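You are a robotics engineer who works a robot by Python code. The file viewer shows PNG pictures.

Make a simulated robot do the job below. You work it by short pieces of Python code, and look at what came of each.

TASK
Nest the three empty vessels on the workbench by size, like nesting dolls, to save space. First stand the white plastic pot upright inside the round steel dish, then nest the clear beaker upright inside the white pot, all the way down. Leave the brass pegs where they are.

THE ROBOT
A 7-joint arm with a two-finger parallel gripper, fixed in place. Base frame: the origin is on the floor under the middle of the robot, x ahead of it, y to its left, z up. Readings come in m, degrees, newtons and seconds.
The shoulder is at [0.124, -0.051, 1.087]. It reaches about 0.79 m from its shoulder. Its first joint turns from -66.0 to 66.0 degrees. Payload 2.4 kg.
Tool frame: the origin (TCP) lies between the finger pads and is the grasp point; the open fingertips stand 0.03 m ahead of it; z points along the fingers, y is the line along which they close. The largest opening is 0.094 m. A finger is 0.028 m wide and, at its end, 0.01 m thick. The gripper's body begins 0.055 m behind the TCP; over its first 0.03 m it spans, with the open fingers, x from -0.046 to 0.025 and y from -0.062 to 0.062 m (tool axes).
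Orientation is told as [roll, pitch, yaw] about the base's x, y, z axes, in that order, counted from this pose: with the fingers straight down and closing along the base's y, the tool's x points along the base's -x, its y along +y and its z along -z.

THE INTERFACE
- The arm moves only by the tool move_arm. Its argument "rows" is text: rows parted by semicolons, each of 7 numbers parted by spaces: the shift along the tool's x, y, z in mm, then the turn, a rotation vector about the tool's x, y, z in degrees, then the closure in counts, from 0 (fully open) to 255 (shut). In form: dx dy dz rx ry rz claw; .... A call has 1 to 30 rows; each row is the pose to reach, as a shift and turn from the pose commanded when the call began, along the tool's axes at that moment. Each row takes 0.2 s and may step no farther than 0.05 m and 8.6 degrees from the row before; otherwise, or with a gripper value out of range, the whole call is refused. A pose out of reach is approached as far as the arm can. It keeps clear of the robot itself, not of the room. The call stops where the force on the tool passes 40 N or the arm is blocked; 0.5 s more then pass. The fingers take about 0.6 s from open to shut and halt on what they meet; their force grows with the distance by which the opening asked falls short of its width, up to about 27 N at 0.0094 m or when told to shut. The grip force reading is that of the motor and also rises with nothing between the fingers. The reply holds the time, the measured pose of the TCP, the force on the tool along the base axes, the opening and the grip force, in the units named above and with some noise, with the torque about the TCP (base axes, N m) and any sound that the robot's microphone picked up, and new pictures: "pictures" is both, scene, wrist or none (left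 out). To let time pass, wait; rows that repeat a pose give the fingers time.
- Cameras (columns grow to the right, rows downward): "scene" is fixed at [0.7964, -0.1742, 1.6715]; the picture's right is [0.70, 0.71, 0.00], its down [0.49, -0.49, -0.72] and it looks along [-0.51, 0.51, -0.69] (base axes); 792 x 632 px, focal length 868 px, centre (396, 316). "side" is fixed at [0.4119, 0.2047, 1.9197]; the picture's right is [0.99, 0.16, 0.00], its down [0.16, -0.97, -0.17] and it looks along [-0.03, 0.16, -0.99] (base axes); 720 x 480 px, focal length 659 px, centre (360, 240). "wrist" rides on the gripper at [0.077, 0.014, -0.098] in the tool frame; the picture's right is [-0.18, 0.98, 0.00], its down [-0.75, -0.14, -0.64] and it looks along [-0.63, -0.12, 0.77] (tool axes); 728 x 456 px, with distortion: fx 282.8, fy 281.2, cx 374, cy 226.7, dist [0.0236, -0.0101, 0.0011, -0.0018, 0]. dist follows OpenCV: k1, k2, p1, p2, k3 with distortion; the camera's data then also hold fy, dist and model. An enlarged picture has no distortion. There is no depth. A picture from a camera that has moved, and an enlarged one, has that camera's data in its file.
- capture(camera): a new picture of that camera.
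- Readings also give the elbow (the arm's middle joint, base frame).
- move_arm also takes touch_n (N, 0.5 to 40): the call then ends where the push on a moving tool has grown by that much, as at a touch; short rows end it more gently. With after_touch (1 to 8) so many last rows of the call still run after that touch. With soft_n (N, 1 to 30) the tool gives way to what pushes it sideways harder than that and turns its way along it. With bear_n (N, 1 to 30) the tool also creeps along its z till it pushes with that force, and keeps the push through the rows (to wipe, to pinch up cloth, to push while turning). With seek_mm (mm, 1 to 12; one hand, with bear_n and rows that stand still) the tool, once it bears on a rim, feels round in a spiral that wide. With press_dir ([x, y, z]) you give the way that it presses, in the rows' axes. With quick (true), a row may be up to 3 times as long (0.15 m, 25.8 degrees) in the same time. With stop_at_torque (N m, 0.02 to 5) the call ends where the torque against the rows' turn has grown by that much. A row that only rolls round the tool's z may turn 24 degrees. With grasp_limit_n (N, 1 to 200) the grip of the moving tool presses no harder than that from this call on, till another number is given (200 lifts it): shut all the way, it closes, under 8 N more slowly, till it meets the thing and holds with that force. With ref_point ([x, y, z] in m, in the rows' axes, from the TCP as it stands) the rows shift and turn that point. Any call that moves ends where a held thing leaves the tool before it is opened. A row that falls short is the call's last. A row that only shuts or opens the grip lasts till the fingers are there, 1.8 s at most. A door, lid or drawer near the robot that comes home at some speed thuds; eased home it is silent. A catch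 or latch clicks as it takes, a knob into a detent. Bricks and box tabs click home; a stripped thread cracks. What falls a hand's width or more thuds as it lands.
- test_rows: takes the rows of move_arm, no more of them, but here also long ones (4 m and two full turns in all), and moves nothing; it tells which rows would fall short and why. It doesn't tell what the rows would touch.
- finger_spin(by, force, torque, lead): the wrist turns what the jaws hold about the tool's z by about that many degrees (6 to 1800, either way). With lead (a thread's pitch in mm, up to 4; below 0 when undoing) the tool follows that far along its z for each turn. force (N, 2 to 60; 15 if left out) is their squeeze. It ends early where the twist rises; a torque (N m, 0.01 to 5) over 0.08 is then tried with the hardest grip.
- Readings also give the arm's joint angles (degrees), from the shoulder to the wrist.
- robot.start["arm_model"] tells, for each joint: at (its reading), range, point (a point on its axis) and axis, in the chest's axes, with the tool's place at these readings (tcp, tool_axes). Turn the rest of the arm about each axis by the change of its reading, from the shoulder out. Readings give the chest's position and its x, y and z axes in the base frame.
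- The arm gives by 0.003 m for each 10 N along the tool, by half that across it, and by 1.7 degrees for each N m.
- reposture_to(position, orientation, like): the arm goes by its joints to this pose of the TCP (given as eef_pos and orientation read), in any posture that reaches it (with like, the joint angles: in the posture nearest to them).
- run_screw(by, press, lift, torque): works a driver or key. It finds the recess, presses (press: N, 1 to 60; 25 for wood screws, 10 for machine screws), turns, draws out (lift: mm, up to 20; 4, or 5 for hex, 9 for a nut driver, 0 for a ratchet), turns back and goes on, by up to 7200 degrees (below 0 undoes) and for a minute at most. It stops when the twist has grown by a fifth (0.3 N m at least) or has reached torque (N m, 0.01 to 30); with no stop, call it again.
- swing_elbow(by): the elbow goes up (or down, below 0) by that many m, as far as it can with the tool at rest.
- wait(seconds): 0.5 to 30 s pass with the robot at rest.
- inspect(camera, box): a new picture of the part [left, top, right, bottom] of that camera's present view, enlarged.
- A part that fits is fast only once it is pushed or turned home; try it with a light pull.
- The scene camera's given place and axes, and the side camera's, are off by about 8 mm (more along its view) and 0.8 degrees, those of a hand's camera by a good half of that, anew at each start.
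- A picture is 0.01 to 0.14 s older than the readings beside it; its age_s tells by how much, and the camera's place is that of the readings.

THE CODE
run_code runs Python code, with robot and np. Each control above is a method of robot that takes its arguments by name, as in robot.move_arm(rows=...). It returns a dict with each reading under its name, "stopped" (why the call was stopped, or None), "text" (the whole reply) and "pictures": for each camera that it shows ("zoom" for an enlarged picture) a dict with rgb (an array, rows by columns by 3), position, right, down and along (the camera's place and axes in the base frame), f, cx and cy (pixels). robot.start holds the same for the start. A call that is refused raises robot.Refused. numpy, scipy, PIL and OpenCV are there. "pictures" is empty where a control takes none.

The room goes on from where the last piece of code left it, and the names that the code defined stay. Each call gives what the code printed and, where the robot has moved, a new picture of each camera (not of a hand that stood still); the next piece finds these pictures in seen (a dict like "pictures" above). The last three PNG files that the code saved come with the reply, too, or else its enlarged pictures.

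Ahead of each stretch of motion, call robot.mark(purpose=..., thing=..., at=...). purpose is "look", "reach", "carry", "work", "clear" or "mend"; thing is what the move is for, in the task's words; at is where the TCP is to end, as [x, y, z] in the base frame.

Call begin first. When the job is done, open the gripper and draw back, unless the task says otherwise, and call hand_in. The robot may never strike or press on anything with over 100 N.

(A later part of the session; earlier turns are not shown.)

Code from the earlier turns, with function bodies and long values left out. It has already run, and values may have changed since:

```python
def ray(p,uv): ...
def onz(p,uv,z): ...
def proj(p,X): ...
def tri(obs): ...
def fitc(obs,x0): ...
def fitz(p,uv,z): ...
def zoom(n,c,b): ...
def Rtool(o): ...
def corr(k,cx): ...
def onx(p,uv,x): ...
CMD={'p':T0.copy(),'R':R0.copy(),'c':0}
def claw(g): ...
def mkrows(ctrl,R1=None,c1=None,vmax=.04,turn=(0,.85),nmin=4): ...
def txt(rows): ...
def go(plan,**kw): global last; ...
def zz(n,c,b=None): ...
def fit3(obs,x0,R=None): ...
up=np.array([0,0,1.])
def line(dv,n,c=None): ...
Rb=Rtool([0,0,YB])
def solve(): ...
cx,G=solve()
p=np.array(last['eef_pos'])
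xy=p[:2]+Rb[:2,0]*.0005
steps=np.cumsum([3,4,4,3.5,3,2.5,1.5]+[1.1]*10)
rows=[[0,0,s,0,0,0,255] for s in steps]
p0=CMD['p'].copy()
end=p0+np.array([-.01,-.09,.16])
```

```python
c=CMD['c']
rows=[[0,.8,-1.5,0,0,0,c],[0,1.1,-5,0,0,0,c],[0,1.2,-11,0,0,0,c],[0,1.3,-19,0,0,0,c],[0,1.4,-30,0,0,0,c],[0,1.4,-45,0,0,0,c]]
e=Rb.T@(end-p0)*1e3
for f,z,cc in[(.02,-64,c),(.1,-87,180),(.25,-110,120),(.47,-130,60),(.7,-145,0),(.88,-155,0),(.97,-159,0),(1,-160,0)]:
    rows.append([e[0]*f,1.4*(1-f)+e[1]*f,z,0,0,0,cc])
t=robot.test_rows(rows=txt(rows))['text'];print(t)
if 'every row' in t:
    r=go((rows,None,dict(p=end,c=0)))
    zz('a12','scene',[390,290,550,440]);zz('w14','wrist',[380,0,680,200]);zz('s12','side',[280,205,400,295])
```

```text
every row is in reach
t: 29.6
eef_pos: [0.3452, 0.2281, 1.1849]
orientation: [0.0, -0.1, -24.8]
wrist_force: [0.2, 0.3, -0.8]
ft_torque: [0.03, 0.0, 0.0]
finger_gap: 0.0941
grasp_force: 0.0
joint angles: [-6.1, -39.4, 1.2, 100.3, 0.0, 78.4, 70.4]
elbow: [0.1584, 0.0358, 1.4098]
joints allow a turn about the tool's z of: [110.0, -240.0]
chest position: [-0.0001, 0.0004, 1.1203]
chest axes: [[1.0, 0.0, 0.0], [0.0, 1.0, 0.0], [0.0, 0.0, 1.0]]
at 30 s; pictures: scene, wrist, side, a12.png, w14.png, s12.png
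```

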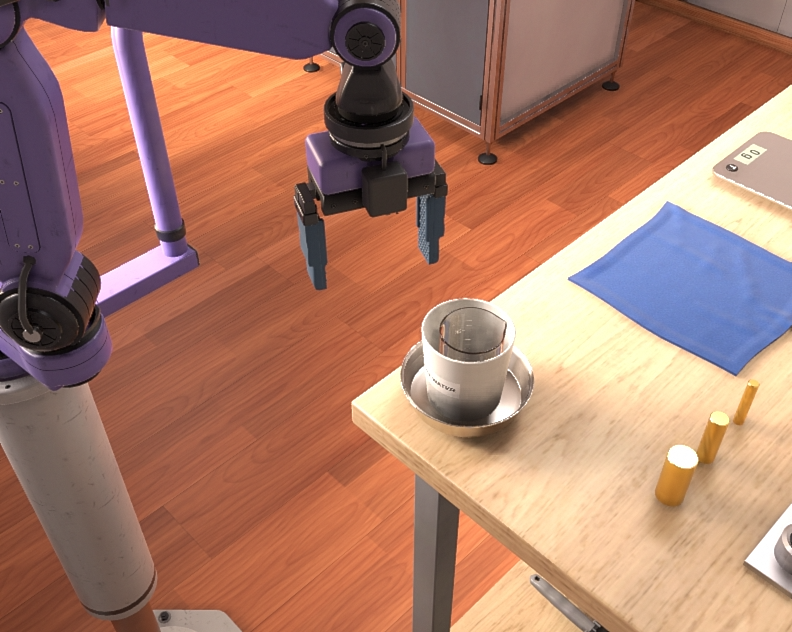

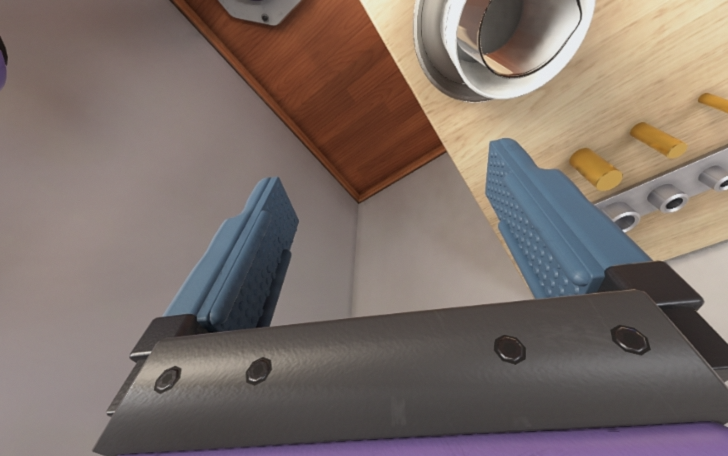

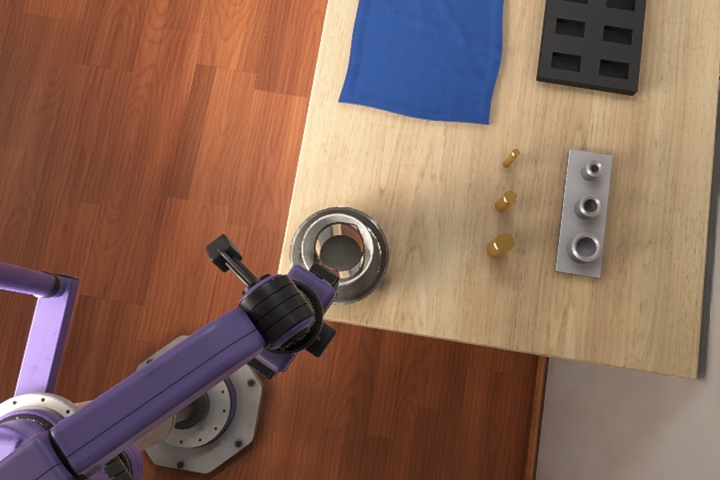

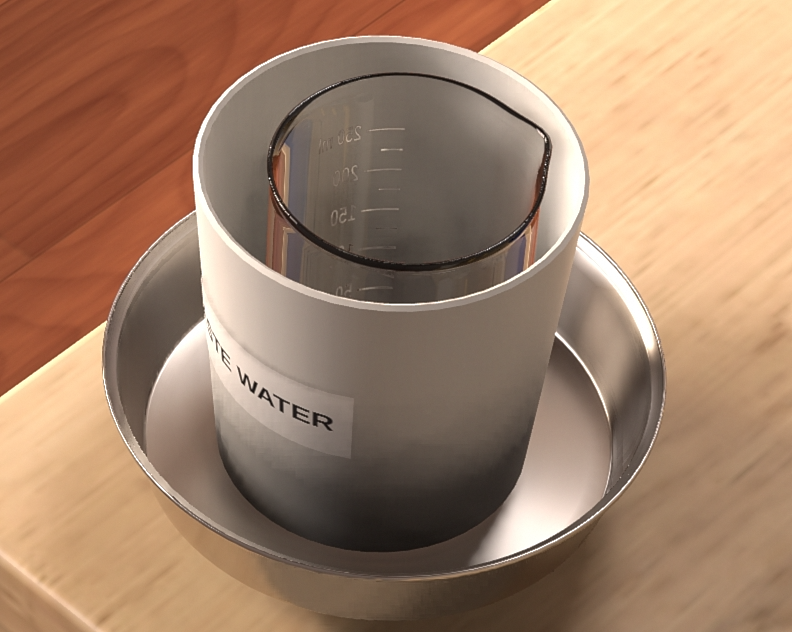

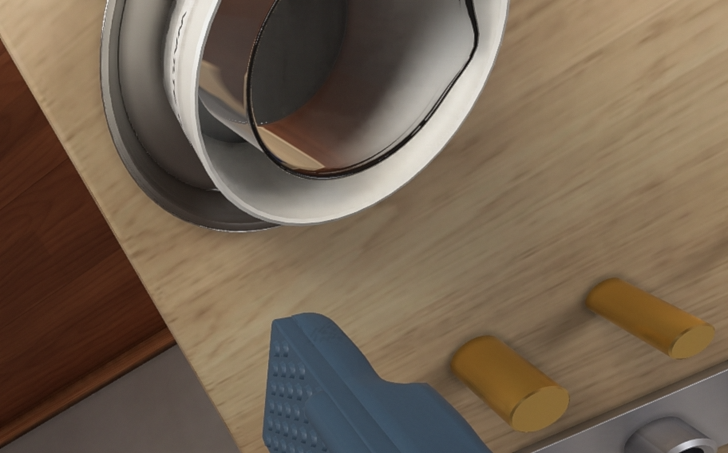

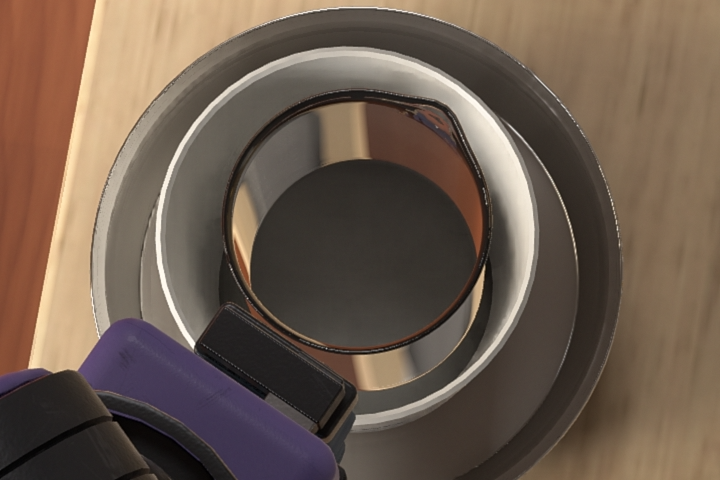

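```python
b=fit3([('a12',[(400,72),(330,85),(282,120),(266,165),(290,222),(345,258),(420,271),(490,256),(535,217)]),('s12',[(355,89),(290,107),(243,152),(223,222),(243,292),(300,341),(360,355),(430,334),(477,282),(493,222)])],[.368,.348,1.01,.0356])
q=fit3([('a12',[(378,35),(293,52),(222,100),(193,166),(217,241),(293,293),(398,311),(493,296),(563,252),(590,182),(563,110),(483,55)]),('s12',[(350,46),(255,70),(185,136),(156,240),(185,337),(445,399),(515,328),(539,236),(513,139),(440,68)])],[.368,.348,1.01,.05])
print('beaker bottom',b[2]-(.9947-.9007),'pot bottom',q[2]-(1.0009-.9007),'dish floor',G['dishfloor'][2])
```

```text
[0.369  0.3469 1.0134 0.0351] [ 1.7 -0.4] 0.0001
[0.3672 0.343  1.0148 0.0499] [-0.8 -0.9] 0.0003
beaker bottom 0.9194380464152683 pot bottom 0.914634620268331 dish floor 0.9137226846400794
at 30 s; pictures: none, as the robot has not moved
```

Request:
hand_in()

```text
Handed in.
```

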